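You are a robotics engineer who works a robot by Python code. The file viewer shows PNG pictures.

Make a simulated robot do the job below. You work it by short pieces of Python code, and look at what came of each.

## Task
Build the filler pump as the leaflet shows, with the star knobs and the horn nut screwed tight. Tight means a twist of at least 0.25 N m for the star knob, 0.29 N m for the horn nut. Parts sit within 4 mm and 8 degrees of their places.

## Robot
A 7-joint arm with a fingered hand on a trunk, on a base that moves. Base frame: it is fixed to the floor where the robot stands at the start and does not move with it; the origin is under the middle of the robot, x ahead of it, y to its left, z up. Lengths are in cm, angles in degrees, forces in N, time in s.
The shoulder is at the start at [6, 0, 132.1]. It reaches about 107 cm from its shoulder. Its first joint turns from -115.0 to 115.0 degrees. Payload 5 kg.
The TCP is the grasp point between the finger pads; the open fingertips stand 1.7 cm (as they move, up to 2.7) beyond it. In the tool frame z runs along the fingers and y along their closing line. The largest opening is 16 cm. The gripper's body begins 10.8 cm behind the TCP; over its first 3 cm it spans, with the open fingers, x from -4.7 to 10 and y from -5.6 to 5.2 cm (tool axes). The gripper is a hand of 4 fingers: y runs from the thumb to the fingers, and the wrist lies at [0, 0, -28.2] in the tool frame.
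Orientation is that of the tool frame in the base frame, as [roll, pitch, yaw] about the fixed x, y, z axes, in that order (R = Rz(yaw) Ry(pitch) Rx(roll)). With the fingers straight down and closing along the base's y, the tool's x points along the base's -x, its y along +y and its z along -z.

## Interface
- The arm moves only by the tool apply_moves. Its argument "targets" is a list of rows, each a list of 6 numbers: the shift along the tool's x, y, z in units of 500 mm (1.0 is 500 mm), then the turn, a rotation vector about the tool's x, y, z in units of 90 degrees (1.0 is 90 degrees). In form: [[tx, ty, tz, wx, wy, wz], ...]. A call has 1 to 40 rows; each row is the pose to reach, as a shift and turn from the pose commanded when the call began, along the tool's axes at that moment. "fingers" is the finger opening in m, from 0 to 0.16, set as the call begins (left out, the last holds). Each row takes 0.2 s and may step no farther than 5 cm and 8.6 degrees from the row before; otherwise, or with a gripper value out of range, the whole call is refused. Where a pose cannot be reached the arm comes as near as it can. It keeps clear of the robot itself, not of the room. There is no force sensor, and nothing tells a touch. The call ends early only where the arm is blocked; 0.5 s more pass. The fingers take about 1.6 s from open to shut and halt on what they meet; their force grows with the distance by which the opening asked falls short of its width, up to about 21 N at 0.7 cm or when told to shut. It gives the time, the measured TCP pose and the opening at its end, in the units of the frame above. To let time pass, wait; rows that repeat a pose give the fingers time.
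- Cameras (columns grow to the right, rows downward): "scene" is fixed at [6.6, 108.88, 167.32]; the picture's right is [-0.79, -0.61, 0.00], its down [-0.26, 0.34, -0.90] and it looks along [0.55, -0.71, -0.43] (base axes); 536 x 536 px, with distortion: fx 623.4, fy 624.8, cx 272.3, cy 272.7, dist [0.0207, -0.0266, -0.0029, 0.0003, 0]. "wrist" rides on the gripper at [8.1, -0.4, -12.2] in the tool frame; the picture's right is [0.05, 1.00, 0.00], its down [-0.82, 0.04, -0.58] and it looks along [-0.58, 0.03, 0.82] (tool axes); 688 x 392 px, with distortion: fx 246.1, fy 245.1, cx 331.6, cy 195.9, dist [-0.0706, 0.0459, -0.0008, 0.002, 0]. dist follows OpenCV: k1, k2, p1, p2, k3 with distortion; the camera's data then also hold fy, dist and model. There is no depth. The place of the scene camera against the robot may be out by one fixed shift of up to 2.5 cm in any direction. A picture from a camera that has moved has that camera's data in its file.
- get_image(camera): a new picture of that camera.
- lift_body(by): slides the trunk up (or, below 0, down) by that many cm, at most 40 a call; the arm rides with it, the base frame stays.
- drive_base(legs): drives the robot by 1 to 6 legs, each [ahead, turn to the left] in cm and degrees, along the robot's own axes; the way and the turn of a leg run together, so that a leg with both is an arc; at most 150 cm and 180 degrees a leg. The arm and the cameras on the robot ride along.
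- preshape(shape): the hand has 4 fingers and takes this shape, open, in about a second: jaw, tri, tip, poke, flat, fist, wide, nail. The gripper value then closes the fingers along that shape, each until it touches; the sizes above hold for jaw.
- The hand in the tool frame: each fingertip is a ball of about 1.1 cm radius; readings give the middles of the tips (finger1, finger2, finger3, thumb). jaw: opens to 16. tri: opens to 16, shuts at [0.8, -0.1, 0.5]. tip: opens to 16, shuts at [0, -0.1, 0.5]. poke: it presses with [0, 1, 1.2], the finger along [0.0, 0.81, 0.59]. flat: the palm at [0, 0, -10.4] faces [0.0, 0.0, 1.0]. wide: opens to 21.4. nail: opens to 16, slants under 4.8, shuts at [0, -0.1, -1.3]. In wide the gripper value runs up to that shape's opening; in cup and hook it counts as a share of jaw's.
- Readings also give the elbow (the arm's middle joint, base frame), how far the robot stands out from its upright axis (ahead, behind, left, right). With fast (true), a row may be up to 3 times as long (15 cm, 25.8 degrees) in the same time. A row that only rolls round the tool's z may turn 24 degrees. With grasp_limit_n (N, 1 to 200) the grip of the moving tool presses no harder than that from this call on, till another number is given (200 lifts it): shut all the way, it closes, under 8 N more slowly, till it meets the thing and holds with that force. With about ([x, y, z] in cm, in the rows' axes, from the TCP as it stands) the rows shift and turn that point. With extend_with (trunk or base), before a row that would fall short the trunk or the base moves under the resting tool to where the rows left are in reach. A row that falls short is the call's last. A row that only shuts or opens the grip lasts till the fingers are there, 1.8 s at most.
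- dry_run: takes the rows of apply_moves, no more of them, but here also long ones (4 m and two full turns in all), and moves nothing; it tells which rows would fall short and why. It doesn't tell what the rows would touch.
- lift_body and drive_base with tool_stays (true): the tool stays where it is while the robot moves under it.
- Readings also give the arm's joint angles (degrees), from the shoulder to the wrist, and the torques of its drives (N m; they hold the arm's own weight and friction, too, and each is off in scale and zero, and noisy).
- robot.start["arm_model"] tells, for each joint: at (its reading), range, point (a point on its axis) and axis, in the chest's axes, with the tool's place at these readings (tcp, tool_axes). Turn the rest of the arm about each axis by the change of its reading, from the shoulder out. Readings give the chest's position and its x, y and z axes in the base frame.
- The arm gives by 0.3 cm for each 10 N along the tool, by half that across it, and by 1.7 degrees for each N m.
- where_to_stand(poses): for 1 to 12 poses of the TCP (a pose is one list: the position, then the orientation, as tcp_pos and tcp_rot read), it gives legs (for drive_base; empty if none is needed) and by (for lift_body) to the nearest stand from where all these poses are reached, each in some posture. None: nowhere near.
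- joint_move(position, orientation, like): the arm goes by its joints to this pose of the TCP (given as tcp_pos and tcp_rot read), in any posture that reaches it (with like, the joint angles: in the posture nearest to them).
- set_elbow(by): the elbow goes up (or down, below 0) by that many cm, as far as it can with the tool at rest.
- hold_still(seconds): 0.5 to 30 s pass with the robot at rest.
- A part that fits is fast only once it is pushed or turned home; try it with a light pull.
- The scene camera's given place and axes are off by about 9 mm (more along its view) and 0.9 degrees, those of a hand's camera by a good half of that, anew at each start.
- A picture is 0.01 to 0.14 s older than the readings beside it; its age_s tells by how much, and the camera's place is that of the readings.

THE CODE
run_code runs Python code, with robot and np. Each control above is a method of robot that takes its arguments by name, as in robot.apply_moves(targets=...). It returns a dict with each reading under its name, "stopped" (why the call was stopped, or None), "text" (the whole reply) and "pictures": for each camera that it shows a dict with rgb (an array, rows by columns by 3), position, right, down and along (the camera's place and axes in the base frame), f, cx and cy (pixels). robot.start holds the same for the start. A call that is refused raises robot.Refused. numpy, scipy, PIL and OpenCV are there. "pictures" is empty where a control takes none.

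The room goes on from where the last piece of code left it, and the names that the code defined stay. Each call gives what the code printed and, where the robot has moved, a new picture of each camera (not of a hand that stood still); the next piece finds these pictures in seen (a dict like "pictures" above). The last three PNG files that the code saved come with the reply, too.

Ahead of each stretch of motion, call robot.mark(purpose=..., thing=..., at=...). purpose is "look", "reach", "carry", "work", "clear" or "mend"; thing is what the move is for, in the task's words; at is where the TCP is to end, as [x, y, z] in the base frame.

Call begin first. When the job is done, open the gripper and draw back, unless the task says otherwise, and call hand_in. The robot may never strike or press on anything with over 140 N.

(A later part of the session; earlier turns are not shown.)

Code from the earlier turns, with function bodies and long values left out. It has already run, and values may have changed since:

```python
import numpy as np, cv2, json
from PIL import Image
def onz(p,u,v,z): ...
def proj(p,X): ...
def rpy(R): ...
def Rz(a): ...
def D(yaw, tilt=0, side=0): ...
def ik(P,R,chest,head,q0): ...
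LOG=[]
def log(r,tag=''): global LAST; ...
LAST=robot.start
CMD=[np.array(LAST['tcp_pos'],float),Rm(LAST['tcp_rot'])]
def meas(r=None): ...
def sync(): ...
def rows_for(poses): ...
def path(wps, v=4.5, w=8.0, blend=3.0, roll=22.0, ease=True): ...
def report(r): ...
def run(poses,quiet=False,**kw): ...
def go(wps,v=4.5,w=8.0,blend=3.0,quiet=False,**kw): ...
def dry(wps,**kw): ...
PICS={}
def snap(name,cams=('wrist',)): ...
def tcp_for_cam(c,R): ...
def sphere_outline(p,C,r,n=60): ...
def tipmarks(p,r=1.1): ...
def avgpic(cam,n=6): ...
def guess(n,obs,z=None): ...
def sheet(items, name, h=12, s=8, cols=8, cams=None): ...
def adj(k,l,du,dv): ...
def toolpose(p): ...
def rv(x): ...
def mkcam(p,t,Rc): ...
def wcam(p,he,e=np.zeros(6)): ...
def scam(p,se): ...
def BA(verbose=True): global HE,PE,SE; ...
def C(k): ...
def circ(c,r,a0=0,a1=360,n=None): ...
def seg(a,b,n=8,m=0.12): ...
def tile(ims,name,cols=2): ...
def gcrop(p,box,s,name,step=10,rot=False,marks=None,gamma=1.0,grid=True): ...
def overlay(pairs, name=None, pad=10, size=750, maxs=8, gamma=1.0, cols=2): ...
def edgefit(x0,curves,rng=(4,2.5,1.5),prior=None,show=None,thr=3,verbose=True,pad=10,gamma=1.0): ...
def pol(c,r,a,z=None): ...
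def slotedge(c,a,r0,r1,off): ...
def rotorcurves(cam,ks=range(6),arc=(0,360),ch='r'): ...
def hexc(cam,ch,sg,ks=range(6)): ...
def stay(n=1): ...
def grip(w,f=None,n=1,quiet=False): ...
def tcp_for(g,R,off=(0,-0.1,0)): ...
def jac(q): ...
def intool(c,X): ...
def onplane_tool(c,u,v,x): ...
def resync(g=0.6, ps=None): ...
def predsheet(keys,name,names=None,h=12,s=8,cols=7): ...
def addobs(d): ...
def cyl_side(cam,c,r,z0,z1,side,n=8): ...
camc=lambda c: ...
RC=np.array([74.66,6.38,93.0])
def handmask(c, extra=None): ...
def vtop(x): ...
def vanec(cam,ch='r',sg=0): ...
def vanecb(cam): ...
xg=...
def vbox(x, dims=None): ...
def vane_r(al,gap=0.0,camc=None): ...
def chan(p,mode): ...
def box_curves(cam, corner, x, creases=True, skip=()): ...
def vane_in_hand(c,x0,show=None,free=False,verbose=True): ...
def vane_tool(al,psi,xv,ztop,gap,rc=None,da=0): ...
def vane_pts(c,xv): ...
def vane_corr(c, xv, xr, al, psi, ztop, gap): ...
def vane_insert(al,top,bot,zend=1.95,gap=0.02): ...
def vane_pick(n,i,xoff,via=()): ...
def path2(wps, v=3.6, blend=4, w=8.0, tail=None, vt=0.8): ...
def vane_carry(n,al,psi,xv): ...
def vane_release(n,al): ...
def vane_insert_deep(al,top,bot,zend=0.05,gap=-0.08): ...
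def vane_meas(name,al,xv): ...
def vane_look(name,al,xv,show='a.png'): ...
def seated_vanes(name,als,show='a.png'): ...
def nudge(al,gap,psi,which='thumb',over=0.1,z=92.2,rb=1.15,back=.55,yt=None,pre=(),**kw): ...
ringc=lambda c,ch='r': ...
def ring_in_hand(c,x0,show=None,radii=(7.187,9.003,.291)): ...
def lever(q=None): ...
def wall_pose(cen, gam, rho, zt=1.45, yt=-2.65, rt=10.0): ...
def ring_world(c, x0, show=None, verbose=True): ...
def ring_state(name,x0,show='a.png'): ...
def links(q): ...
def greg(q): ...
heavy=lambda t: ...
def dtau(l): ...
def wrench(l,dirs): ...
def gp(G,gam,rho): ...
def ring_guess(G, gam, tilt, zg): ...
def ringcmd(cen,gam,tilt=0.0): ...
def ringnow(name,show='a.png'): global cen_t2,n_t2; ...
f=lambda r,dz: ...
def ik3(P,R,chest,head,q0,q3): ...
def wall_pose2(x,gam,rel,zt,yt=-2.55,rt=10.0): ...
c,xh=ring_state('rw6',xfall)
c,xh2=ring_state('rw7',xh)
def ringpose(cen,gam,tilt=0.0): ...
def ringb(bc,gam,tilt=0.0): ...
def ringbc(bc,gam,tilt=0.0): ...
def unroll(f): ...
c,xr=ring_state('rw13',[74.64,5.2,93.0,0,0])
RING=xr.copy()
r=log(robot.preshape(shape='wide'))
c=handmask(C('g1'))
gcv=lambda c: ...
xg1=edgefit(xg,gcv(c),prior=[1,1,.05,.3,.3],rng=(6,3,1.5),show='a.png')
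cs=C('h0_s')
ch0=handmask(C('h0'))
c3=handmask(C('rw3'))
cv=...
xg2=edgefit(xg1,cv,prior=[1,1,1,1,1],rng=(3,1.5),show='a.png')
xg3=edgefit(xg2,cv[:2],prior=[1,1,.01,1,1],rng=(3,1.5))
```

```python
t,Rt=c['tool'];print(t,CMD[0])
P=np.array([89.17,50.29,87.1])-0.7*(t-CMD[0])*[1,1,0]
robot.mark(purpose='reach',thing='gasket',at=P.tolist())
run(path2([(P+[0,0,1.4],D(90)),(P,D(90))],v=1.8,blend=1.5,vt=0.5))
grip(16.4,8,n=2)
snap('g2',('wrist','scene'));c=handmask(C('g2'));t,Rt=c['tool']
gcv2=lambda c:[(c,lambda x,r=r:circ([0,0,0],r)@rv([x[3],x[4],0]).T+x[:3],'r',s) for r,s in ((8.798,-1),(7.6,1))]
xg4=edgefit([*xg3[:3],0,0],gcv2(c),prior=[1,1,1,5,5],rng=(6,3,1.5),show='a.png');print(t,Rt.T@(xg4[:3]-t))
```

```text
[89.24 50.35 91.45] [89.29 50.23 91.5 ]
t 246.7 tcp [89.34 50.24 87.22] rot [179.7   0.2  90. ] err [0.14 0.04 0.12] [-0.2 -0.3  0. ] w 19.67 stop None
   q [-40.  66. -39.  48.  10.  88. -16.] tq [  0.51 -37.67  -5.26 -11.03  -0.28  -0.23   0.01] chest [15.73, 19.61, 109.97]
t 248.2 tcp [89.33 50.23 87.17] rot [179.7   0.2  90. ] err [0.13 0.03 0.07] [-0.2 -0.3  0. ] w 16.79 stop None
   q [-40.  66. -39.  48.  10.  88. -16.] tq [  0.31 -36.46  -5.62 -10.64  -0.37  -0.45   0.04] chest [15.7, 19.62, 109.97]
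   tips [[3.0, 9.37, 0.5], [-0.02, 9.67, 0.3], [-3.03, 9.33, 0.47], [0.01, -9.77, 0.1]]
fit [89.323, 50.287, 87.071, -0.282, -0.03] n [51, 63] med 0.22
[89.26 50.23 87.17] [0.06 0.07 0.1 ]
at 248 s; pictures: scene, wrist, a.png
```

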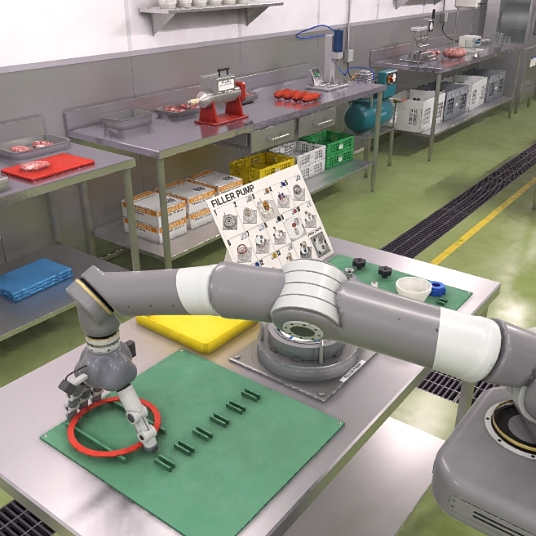

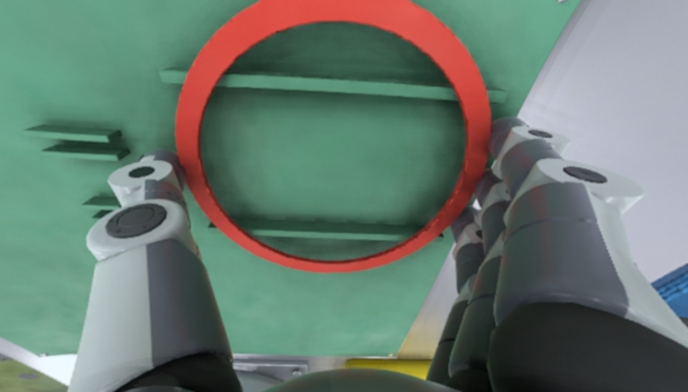

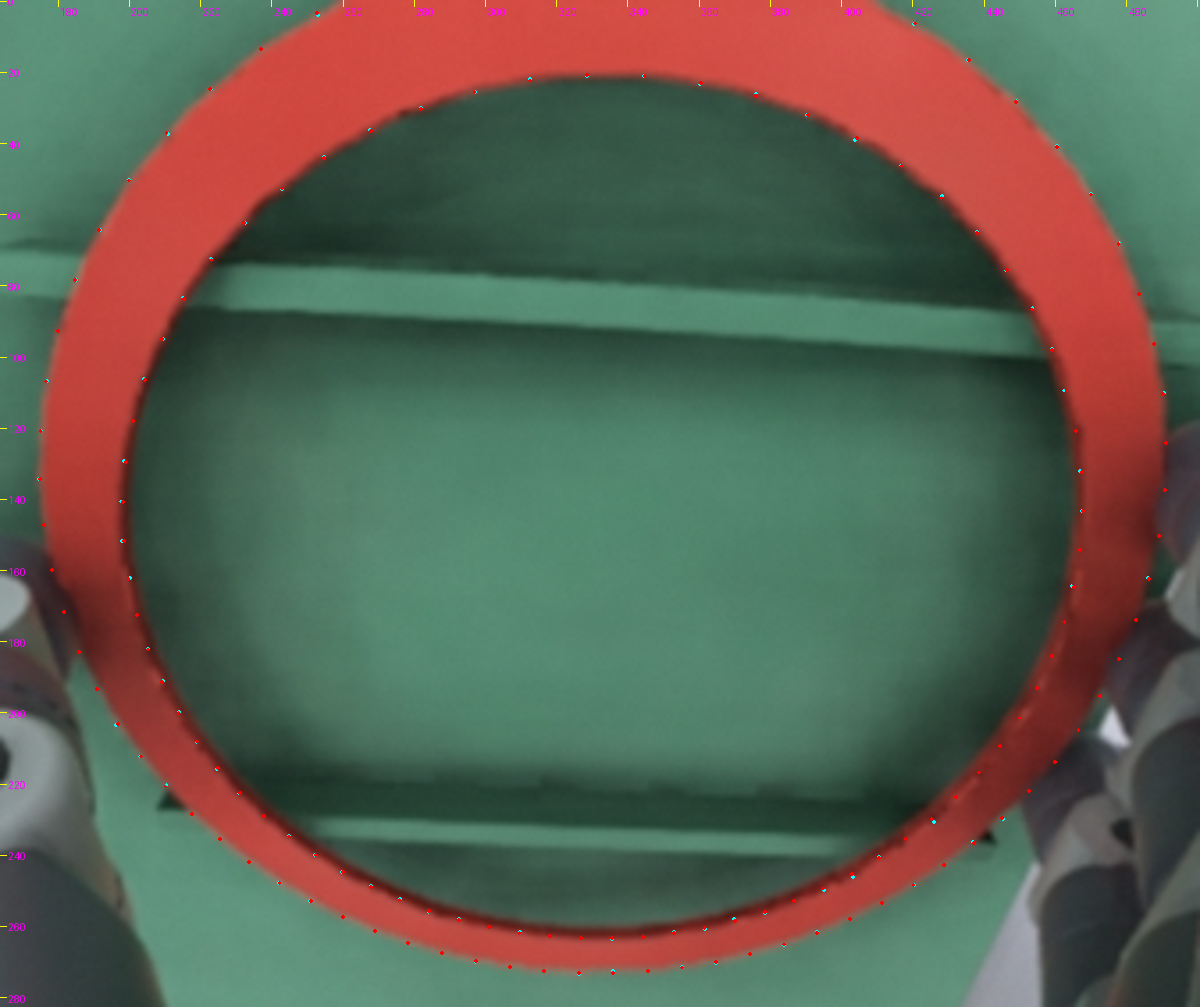

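```python
robot.mark(purpose='carry',thing='gasket',at=[74.76,5.18,94.6])
p0=CMD[0].copy()
run([(p0+[0,0,h],D(90)) for h in (.3,1.0,2.0,3.0)])
def gasketnow(name,ct,show='a.png'):
    snap(name,('wrist','scene'));c=handmask(C(name));t,Rt=c['tool']
    x=edgefit([*(t+Rt@ct),0,0],gcv2(c),prior=[1,1,1,5,5],rng=(8,5,3,1.5),show=show)
    print('  in hand',Rt.T@(x[:3]-t),LAST['fingertips']);return c,x
c,xg5=gasketnow('g3',np.array([.06,.07,.1]))
```

```text
t 249.5 tcp [89.23 50.16 90.19] rot [179.6   0.1  90. ] err [ 0.03 -0.04  0.09] [-0.1 -0.4  0. ] w 16.85 stop None
   q [-40.  64. -39.  48.   8.  92. -16.] tq [  0.88 -36.77  -5.4  -11.85  -0.43  -0.06  -0.01] chest [15.72, 19.62, 109.97]
fit [89.261, 50.219, 90.027, 0.323, -0.118] n [48, 66] med 0.25
  in hand [0.06 0.04 0.11] [[2.99, 9.29, 0.48], [-0.02, 9.67, 0.3], [-3.03, 9.33, 0.47], [0.01, -9.77, 0.1]]
at 249 s; pictures: scene, wrist, a.png
```

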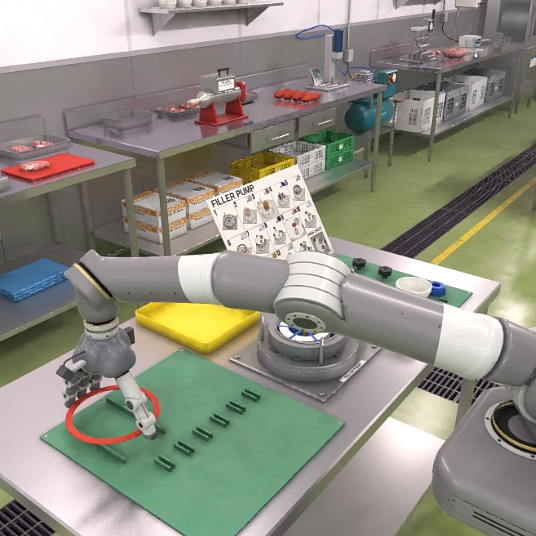

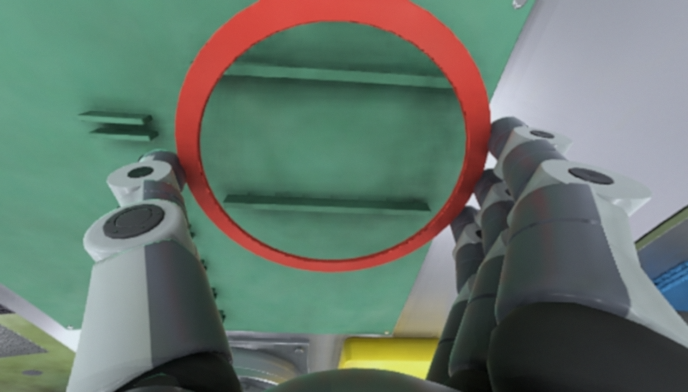

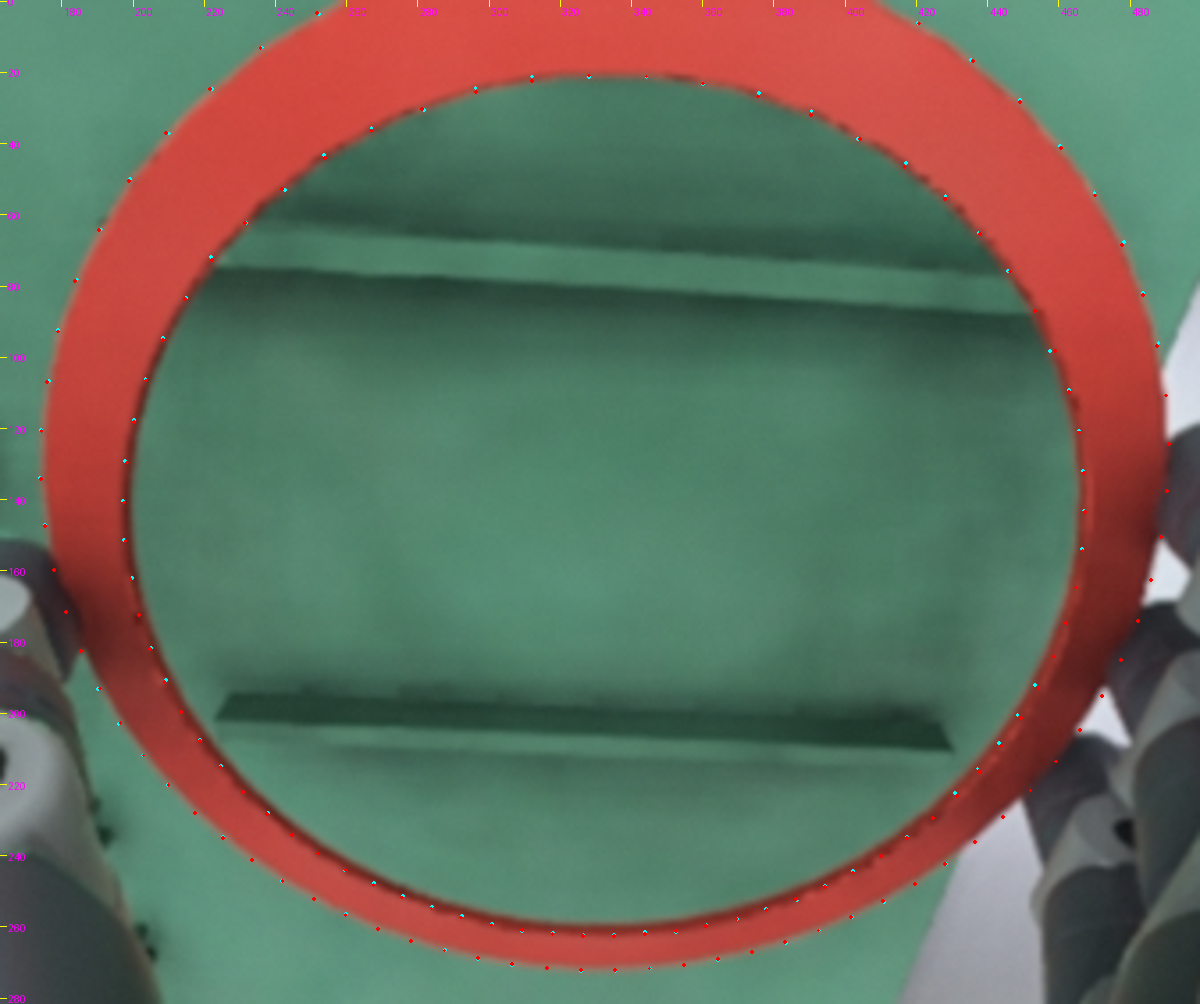

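```python
PG=np.array([74.72,5.12,94.6])
run(path2([(np.array([87,43,99]),D(89)),(np.array([75.3,7,99.3]),D(82)),(PG+[0,0,1.6],D(82)),(PG,D(82))],v=3.4,blend=4,vt=0.55))
c,xg6=gasketnow('g4',np.array([.06,.04,.11]))
f=lambda r,dz:(lambda x:circ([0,0,-dz],r)+x[:3])
Image.fromarray(PICS['g4']['rgb']).resize((1376,784),Image.BICUBIC).save('/tmp/b.png')
```

```text
t 253.9 tcp [74.81  5.09 94.67] rot [179.8   0.   82. ] err [ 0.09 -0.03  0.07] [-0.03 -0.2  -0.  ] w 16.57 stop None
   q [-21.  35. -47. 100.  10.  69. -49.] tq [  0.32 -25.37  -5.89 -11.07  -0.26  -0.19   0.01] chest [15.72, 19.6, 110.02]
fit [74.71, 5.082, 94.432, 0.968, 0.004] n [36, 66] med 0.28
  in hand [ 0.05 -0.06  0.13] [[2.95, 9.2, 0.49], [-0.03, 9.6, 0.26], [-3.03, 9.33, 0.47], [-0.01, -9.95, 0.03]]
at 254 s; pictures: scene, wrist, a.png, b.png
```

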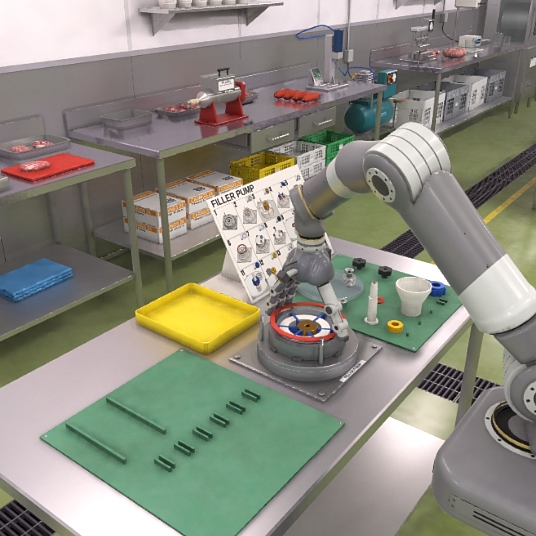

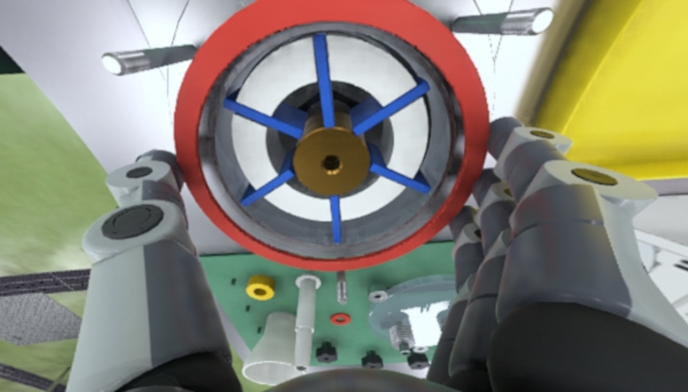

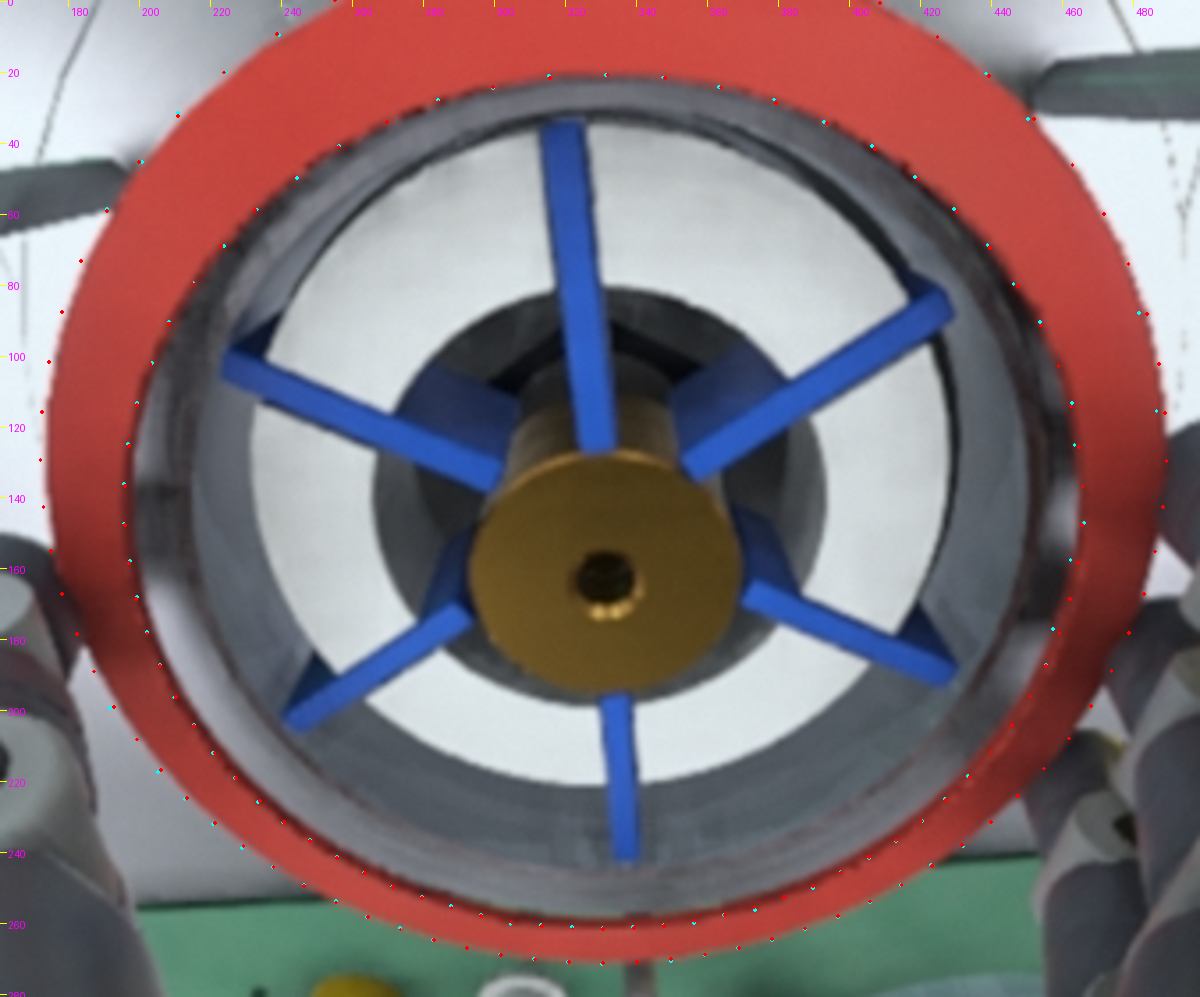

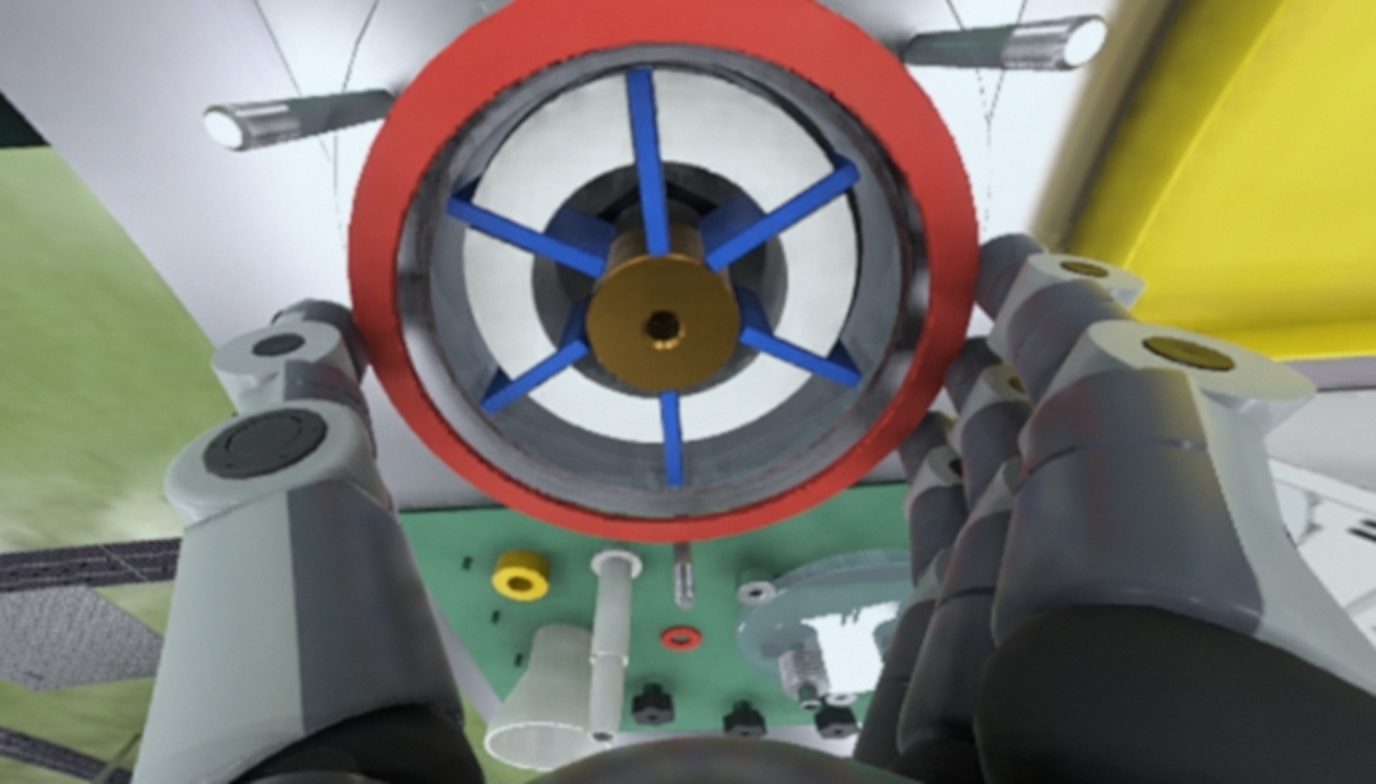

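```python
def rotorfit(c,show=None):
    return edgefit([*RC,5.80,3.79,30,.68],rotorcurves(c),prior=[2,2,.3,.001,.001,2,.01],rng=(3,1.5),verbose=True,show=show)
c13=handmask(C('rw13'));xa=rotorfit(c13);xb=rotorfit(c)
print('ring-rotor',RING[:3]-xa[:3],'-> ring here',xb[:3]+RING[:3]-xa[:3])
def gfit(c,x0,psi,show=None):
    f=lambda r,dz,a0,a1:(lambda x:circ([0,0,-dz],r,a0,a1)@rv([x[3],x[4],0]).T+x[:3])
    return edgefit(x0,[(c,f(8.798,0,psi+20,psi+340),'rg',-1),(c,f(7.6,0.3,psi+50,psi+310),'rg',1),(c,f(7.6,0,psi-15,psi+15),'rg',1)],prior=[1,1,1,5,5],rng=(4,2.5,1.5),show=show)
xg7=gfit(c,xg6,82,'a.png');print(gfit(handmask(C('g3')),xg5,90))
xr7=edgefit(RING[:3],[(c,lambda x:circ(x,7.187,82-25,82+25),'lum',1),(c,lambda x:circ(x,7.187,82+50,82+310),'lum',0)],prior=[1,1,.02],rng=(2.5,1.5),show='b.png')
```

```text
fit [74.709, 6.39, 93.074, 5.8, 3.789, 30.044, 0.678] n [46, 39, 6, 6, 6, 6, 4, 6, 0, 0, 0, 0, 6, 6] med 0.1
fit [74.751, 6.355, 93.07, 5.8, 3.791, 29.95, 0.68] n [66, 66, 6, 6, 6, 6, 6, 6, 6, 6, 6, 6, 6, 6] med 0.09
ring-rotor [ 0.05 -1.21 -0.05] -> ring here [74.8   5.15 93.02]
fit [74.748, 5.069, 94.398, 0.832, -0.101] n [51, 43, 6] med 0.26
fit [89.276, 50.204, 90.017, 0.502, -0.129] n [51, 52, 6] med 0.31
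[89.28 50.2  90.02  0.5  -0.13]
fit [74.822, 5.16, 93.077] n [5, 41] med 0.18
at 254 s; pictures: a.png, b.png
```

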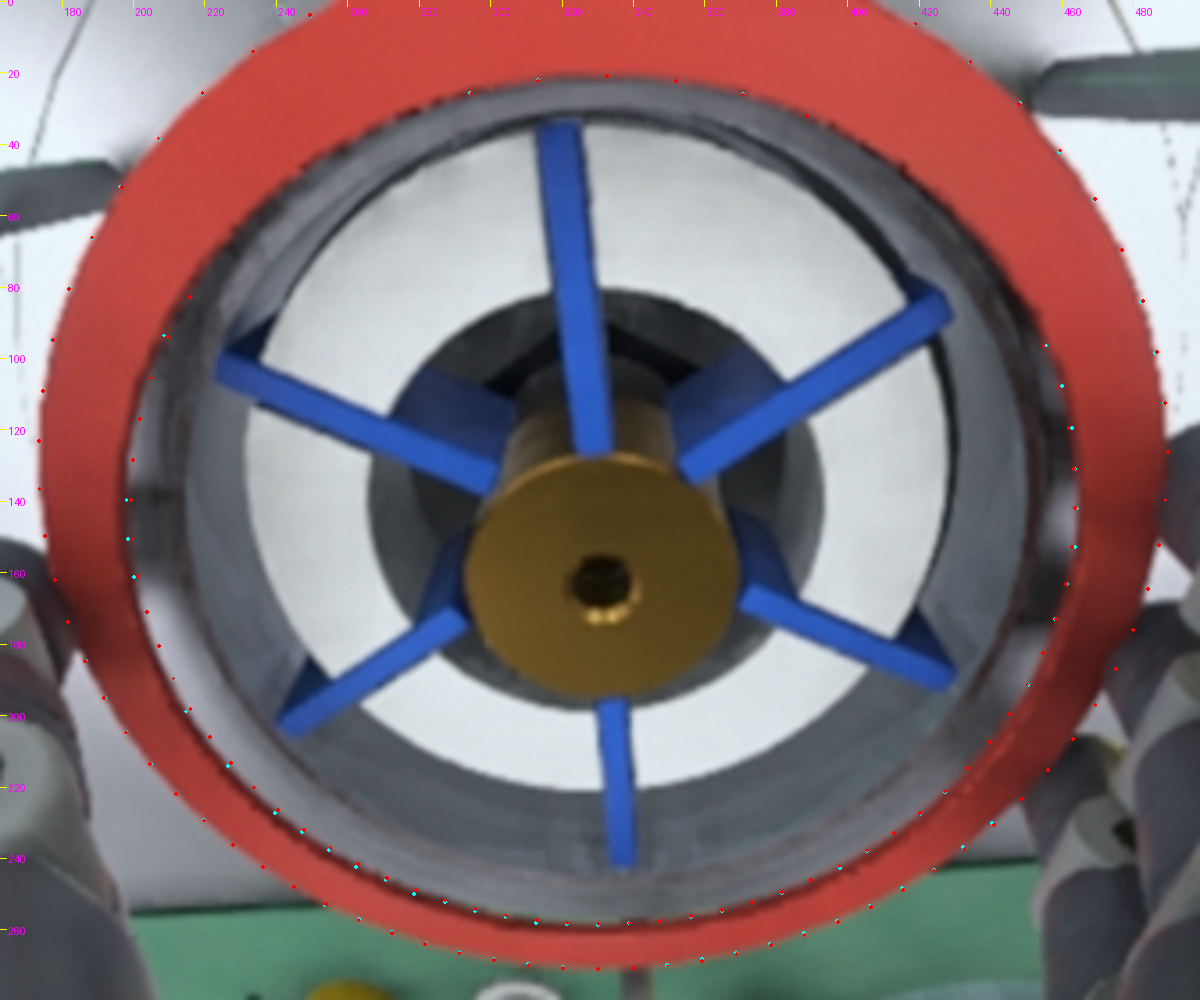

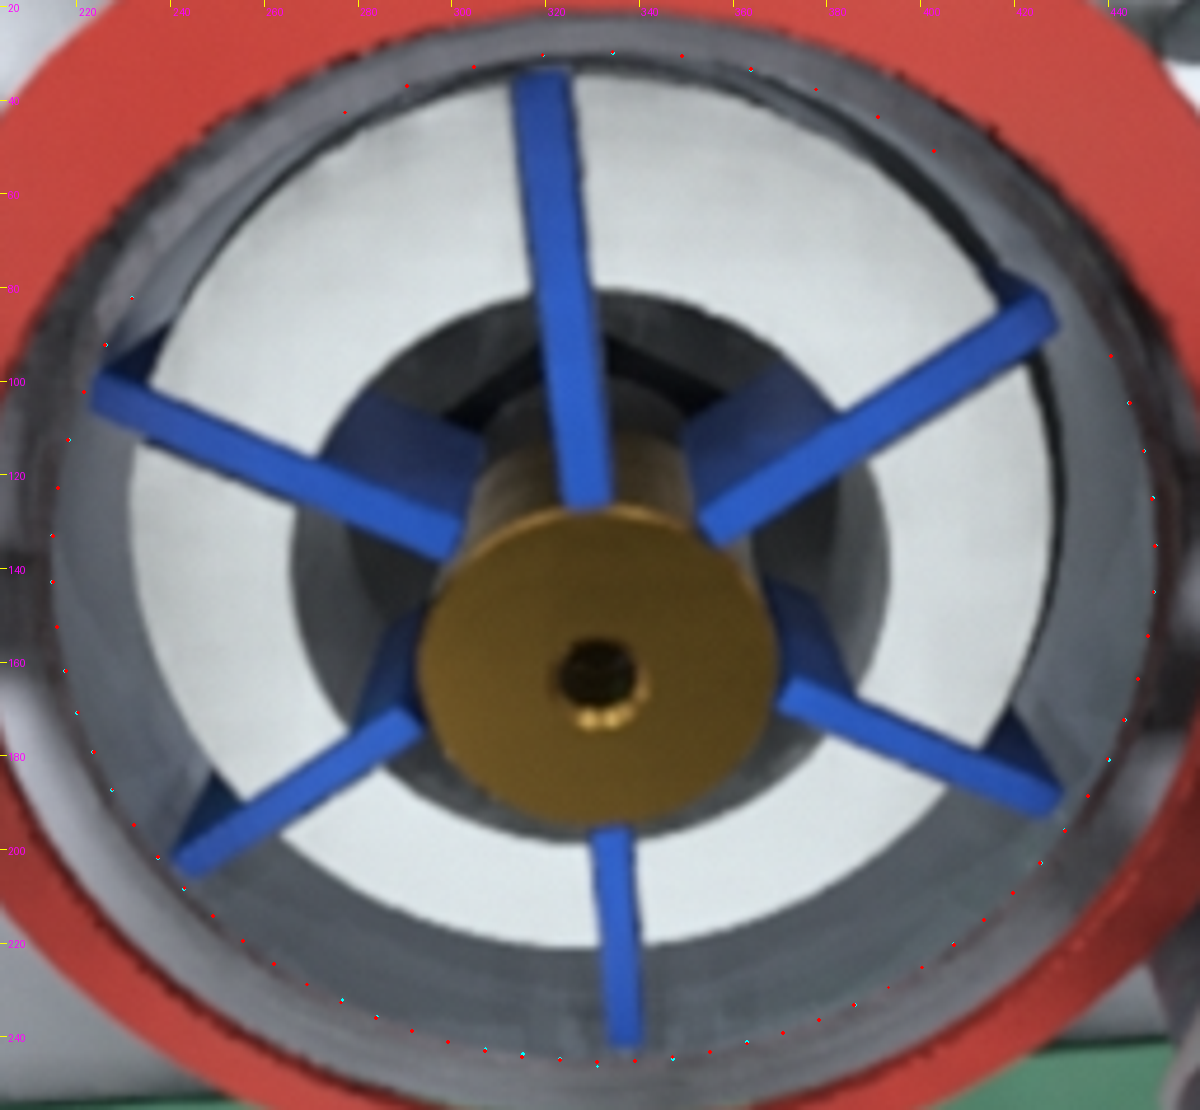

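```python
Rg=D(82,0,0);Rt_=rv(pol([0,0,0],0.7,82)*-1)@Rg
if (Rt_@[0,-10,0])[2]>0: Rt_=rv(pol([0,0,0],0.7,82))@Rg
p0=CMD[0].copy();p1=p0+[0.07,0.08,-0.9]
robot.mark(purpose='carry',thing='gasket',at=p1.tolist())
run([(p0+[.07,.08,-.25],Rt_),(p0+[.07,.08,-.6],Rt_),(p1,Rt_)])
snap('g5',('wrist','scene'));c=handmask(C('g5'))
xb=rotorfit(c);print('ring here',xb[:3]+[.06,-1.2,-.03]);xg7=gfit(c,xg7+[.07,.08,-.9,0,0],82,'a.png');print(LAST['fingertips'])
```

```text
t 255.0 tcp [74.92  5.22 93.78] rot [179.2   0.1  81.9] err [0.13 0.02 0.08] [-0.11 -0.09 -0.1 ] w 16.49 stop None
   q [-21.  35. -47. 100.  12.  67. -48.] tq [  0.92 -24.5   -5.58 -11.49  -0.4   -0.05  -0.04] chest [15.73, 19.6, 110.02]
fit [74.76, 6.355, 93.035, 5.8, 3.791, 29.879, 0.679] n [66, 66, 6, 6, 6, 6, 6, 6, 6, 6, 6, 6, 6, 6] med 0.1
ring here [74.82  5.16 93.01]
fit [74.901, 5.192, 93.528, 0.354, -0.913] n [51, 40, 6] med 0.23
[[2.95, 9.2, 0.49], [-0.03, 9.6, 0.26], [-3.02, 9.27, 0.49], [0.05, -9.82, 0.1]]
at 255 s; pictures: scene, wrist, a.png
```

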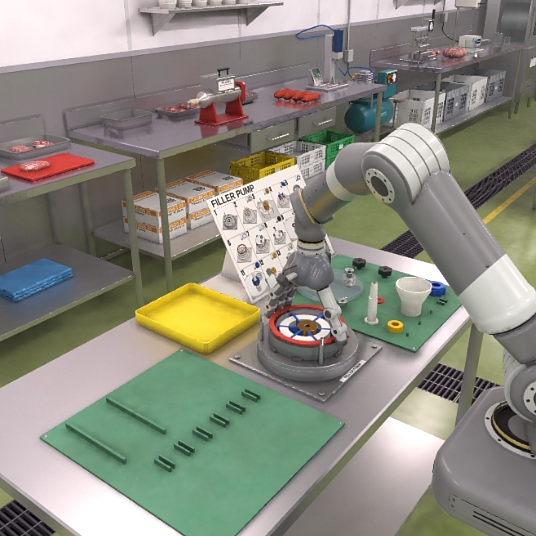

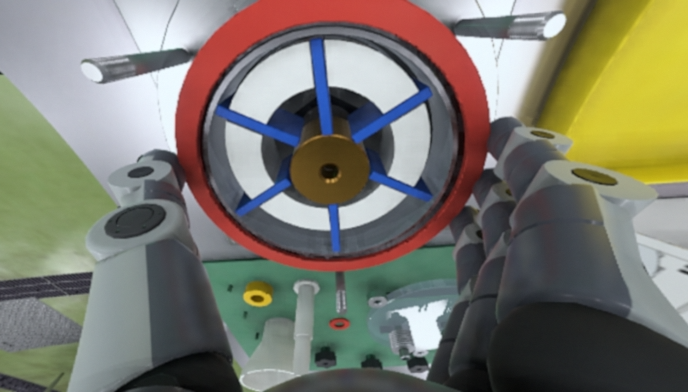

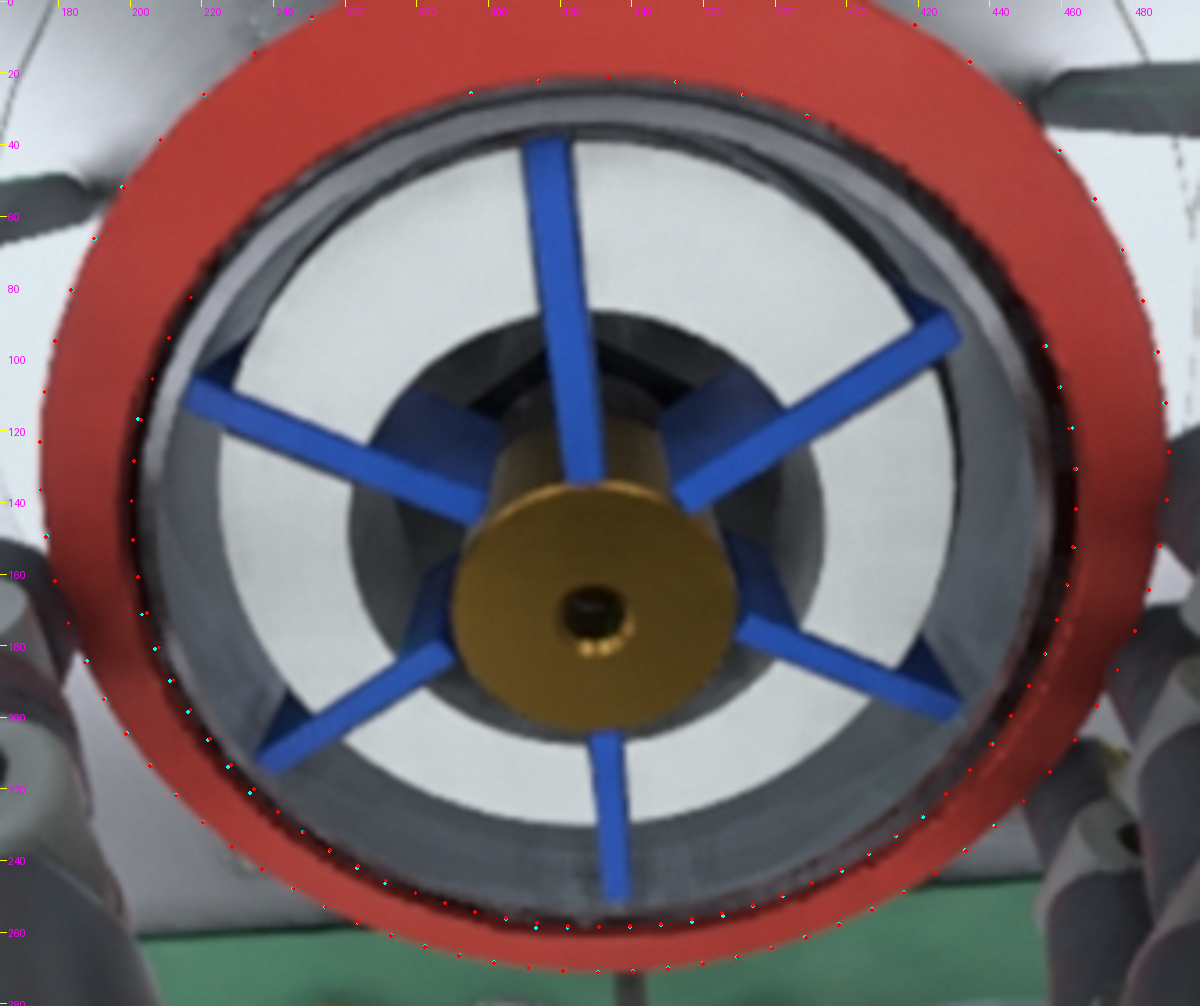

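```python
p0=CMD[0].copy();p1=p0+[-0.06,-0.03,-0.4]
run([(p0+[-.06,-.03,-.2],Rt_),(p1,Rt_)])
robot.mark(purpose='clear',thing='gasket',at=(p1+[0,0,5]).tolist())
run([(p1,Rt_),(p1,Rt_),(p1+[0,0,.6],Rt_),(p1+[0,0,2.2],Rg),(p1+[0,0,4],Rg),(p1+[0,0,5.2],Rg)],fingers=0.19)
snap('g6',('wrist','scene'));c=handmask(C('g6'))
xb=rotorfit(c);print('ring here',xb[:3]+[.06,-1.2,-.03]);xg8=gfit(c,[74.8,5.16,93.05,0,0],82,'a.png')
Image.fromarray(PICS['g6']['rgb']).resize((1376,784),Image.BICUBIC).save('/tmp/b.png')
```

```text
t 255.9 tcp [74.87  5.2  93.51] rot [179.2   0.1  81.9] err [0.14 0.03 0.21] [-0.11 -0.09 -0.1 ] w 16.71 stop None
   q [-20.  35. -47. 101.  12.  66. -48.] tq [  0.7  -23.5   -5.18 -10.22  -0.31  -0.16  -0.01] chest [15.68, 19.55, 110.05]
t 258.4 tcp [74.74  5.1  98.65] rot [179.8   0.1  81.9] err [ 0.01 -0.07  0.15] [-0.13 -0.18 -0.1 ] w 19.08 stop None
   q [-22.  32. -50.  97.   6.  74. -49.] tq [  1.11 -23.65  -5.34 -12.1   -0.42  -0.06  -0.03] chest [15.7, 19.54, 110.04]
fit [74.666, 6.33, 93.116, 5.8, 3.79, 29.971, 0.672] n [67, 66, 6, 6, 6, 6, 6, 6, 6, 6, 6, 6, 6, 6] med 0.1
ring here [74.73  5.13 93.09]
fit [74.761, 5.135, 93.039, -0.807, 0.067] n [64, 22, 6] med 0.2
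at 258 s; pictures: scene, wrist, a.png, b.png
```

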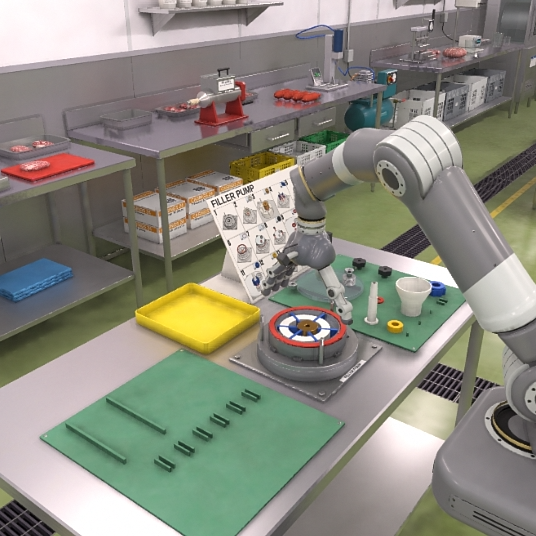

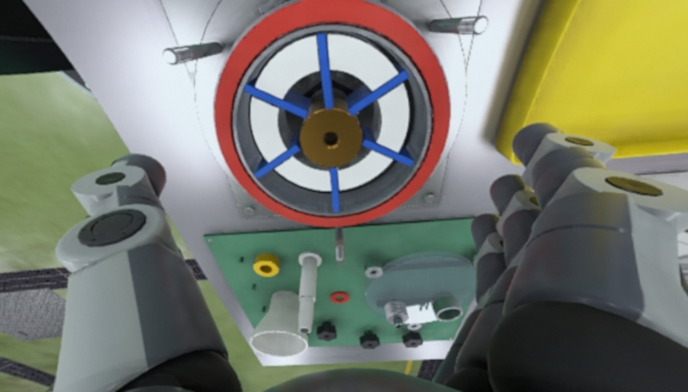

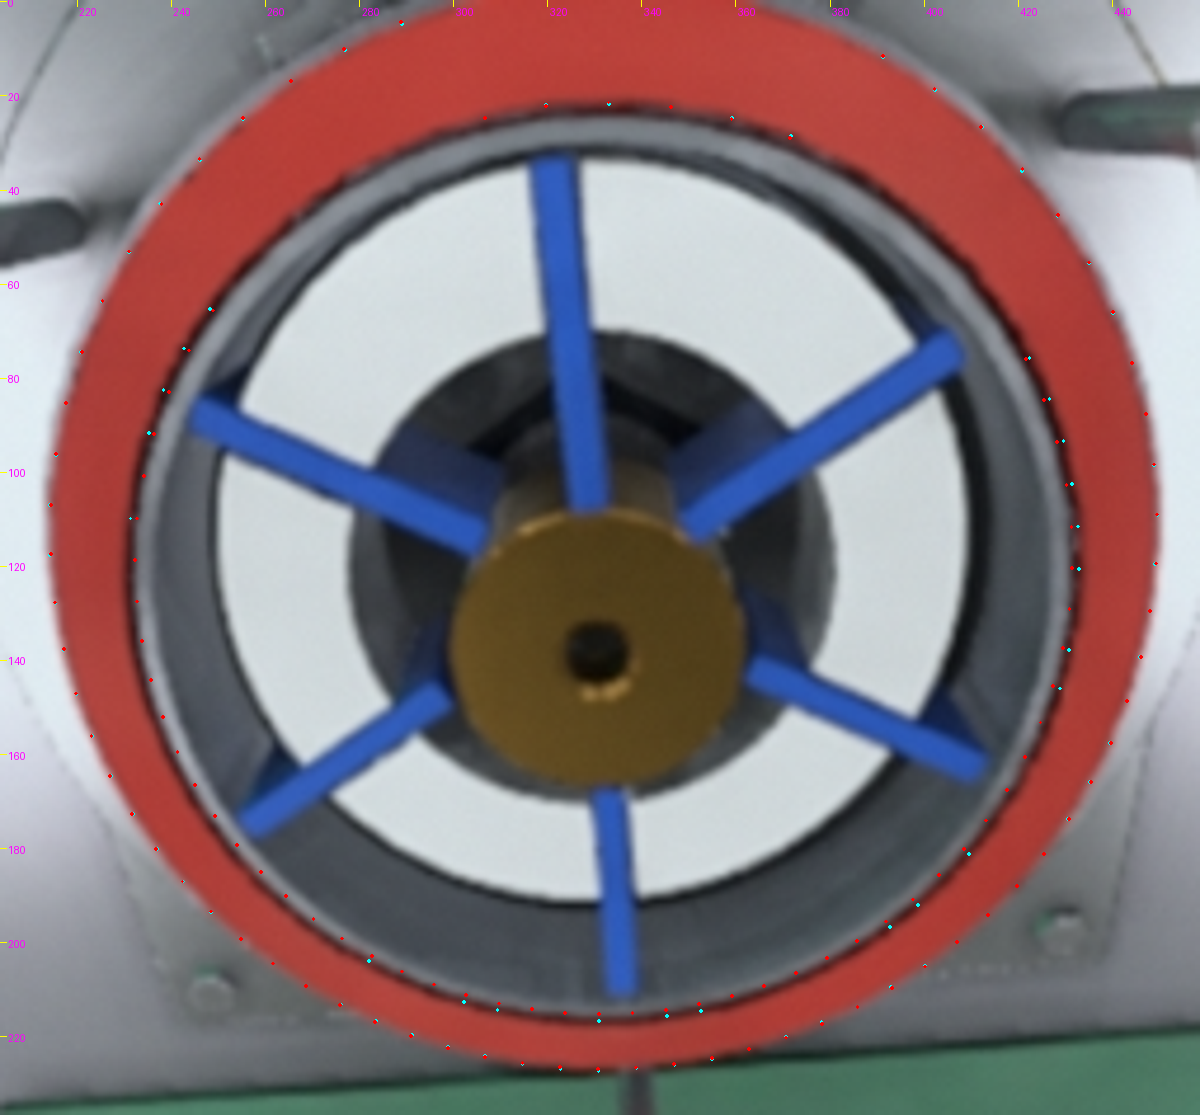

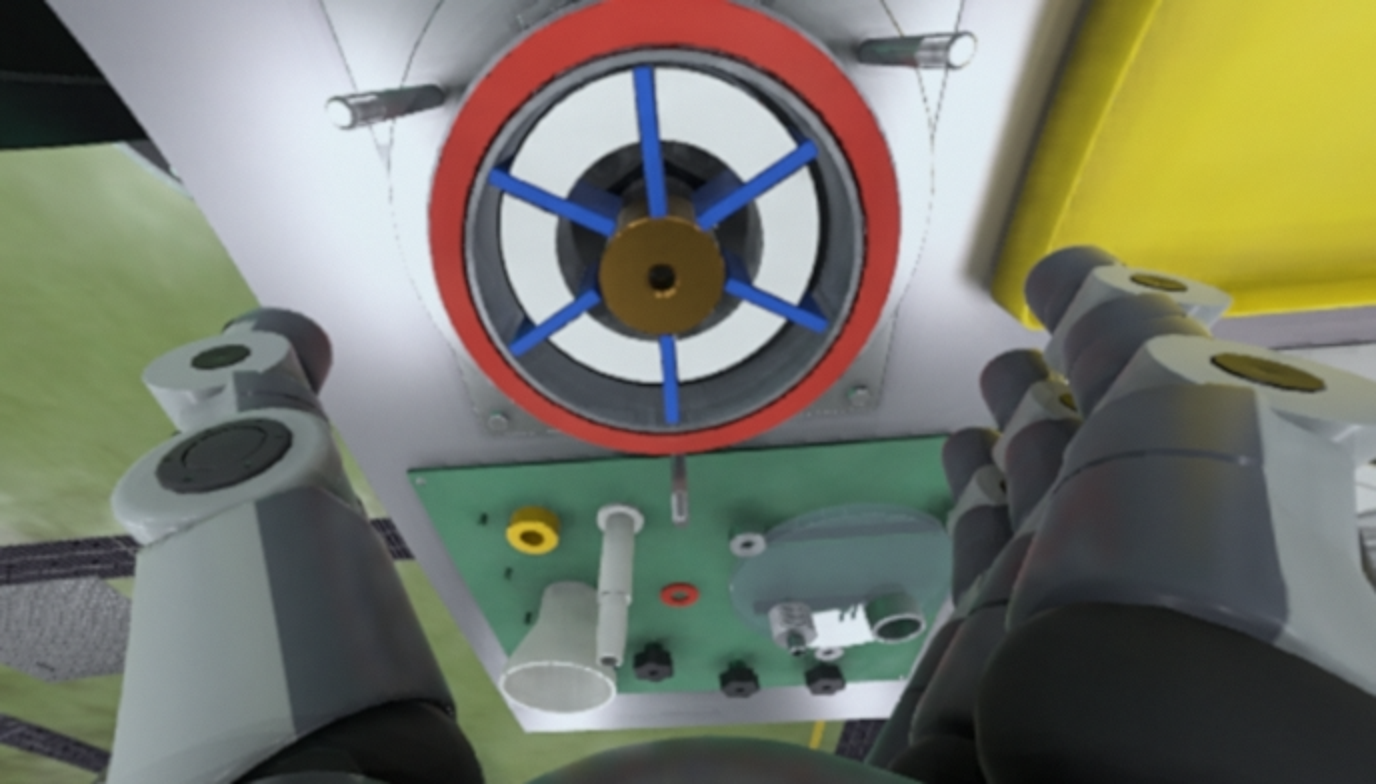

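```python
print(list(PICS.keys()))
tile([gcrop(PICS['g6'],(355,240,485,355),5.7,None,10),gcrop(PICS['rw6_s'],(280,250,380,320),7.4,None,10),gcrop(PICS['rw13'],(530,0,688,140),4.7,None,10),gcrop(PICS['rw5'],(465,0,625,140),4.7,None,10)],'a.png',2)
Image.fromarray(PICS['w0']['rgb']).resize((1376,784),Image.BICUBIC).save('/tmp/b.png')
Image.fromarray(PICS['w1']['rgb']).resize((1376,784),Image.BICUBIC).save('/tmp/c.png')
```

```text
['w0', 'w1', 'w1_s', 'lA', 'lA_s', 'lB', 'lB_s', 'p1', 'p1_s', 'r1', 'r1_s', 'sc', 'r2', 'r3', 'r3_s', 'r4', 'r4_s', 'r5', 'r6', 'r7', 'r7_s', 'r8', 'r8_s', 'r9', 'r9_s', 'r10', 'r10_s', 'c1', 'c1_s', 'c2', 'c3', 'c4', 'c4_s', 'c5', 'c5_s', 'c6', 'c7', 'c7_s', 'v1a', 'v1a_s', 'v1b', 'v1c', 'v1c_s', 'v1d', 'v1e', 'v1f', 'v1g', 'v1g_s', 'v2a', 'v2c', 'v2d', 'v2f', 'v2g', 'v2g_s', 'n2', 'n2_s', 'v3a', 'v3c', 'v3d', 'v3f', 'v3g', 'v3g_s', 'v4a', 'v4c', 'v4d', 'v4f', 'v4g', 'v4g_s', 'n4', 'n4_s', 'v5a', 'v5c', 'v5d', 'v5f', 'v5g', 'v5g_s', 'n5', 'n5_s', 'v6a', 'v6c', 'v6d', 'v6f', 'v6g', 'v6g_s', 'n6', 'n6_s', 'n7', 'n7_s', 'n8', 'n8_s', 'g1', 'g1_s', 'g2', 'g2_s', 'g3', 'g4', 'g4_s', 'g5', 'g6', 'g6_s', 'g7', 'g8', 'g8_s', 'g9', 'g9_s', 'g10', 'g10_s', 'g11', 'g11_s', 'g12', 'g12_s', 'h0', 'h0_s', 'rw2', 'rw2_s', 'rw3', 'rw3_s', 'rw4', 'rw4_s', 'rw5', 'rw5_s', 'rw6', 'rw6_s', 'rw7', 'rw7_s', 'rw8', 'rw8_s', 'rw9', 'rw9_s', 'rw10', 'rw10_s', 'rw11', 'rw11_s', 'rw12', 'rw12_s', 'rw13', 'rw13_s', 'g3_s', 'g5_s']
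at 258 s; pictures: a.png, b.png, c.png
```

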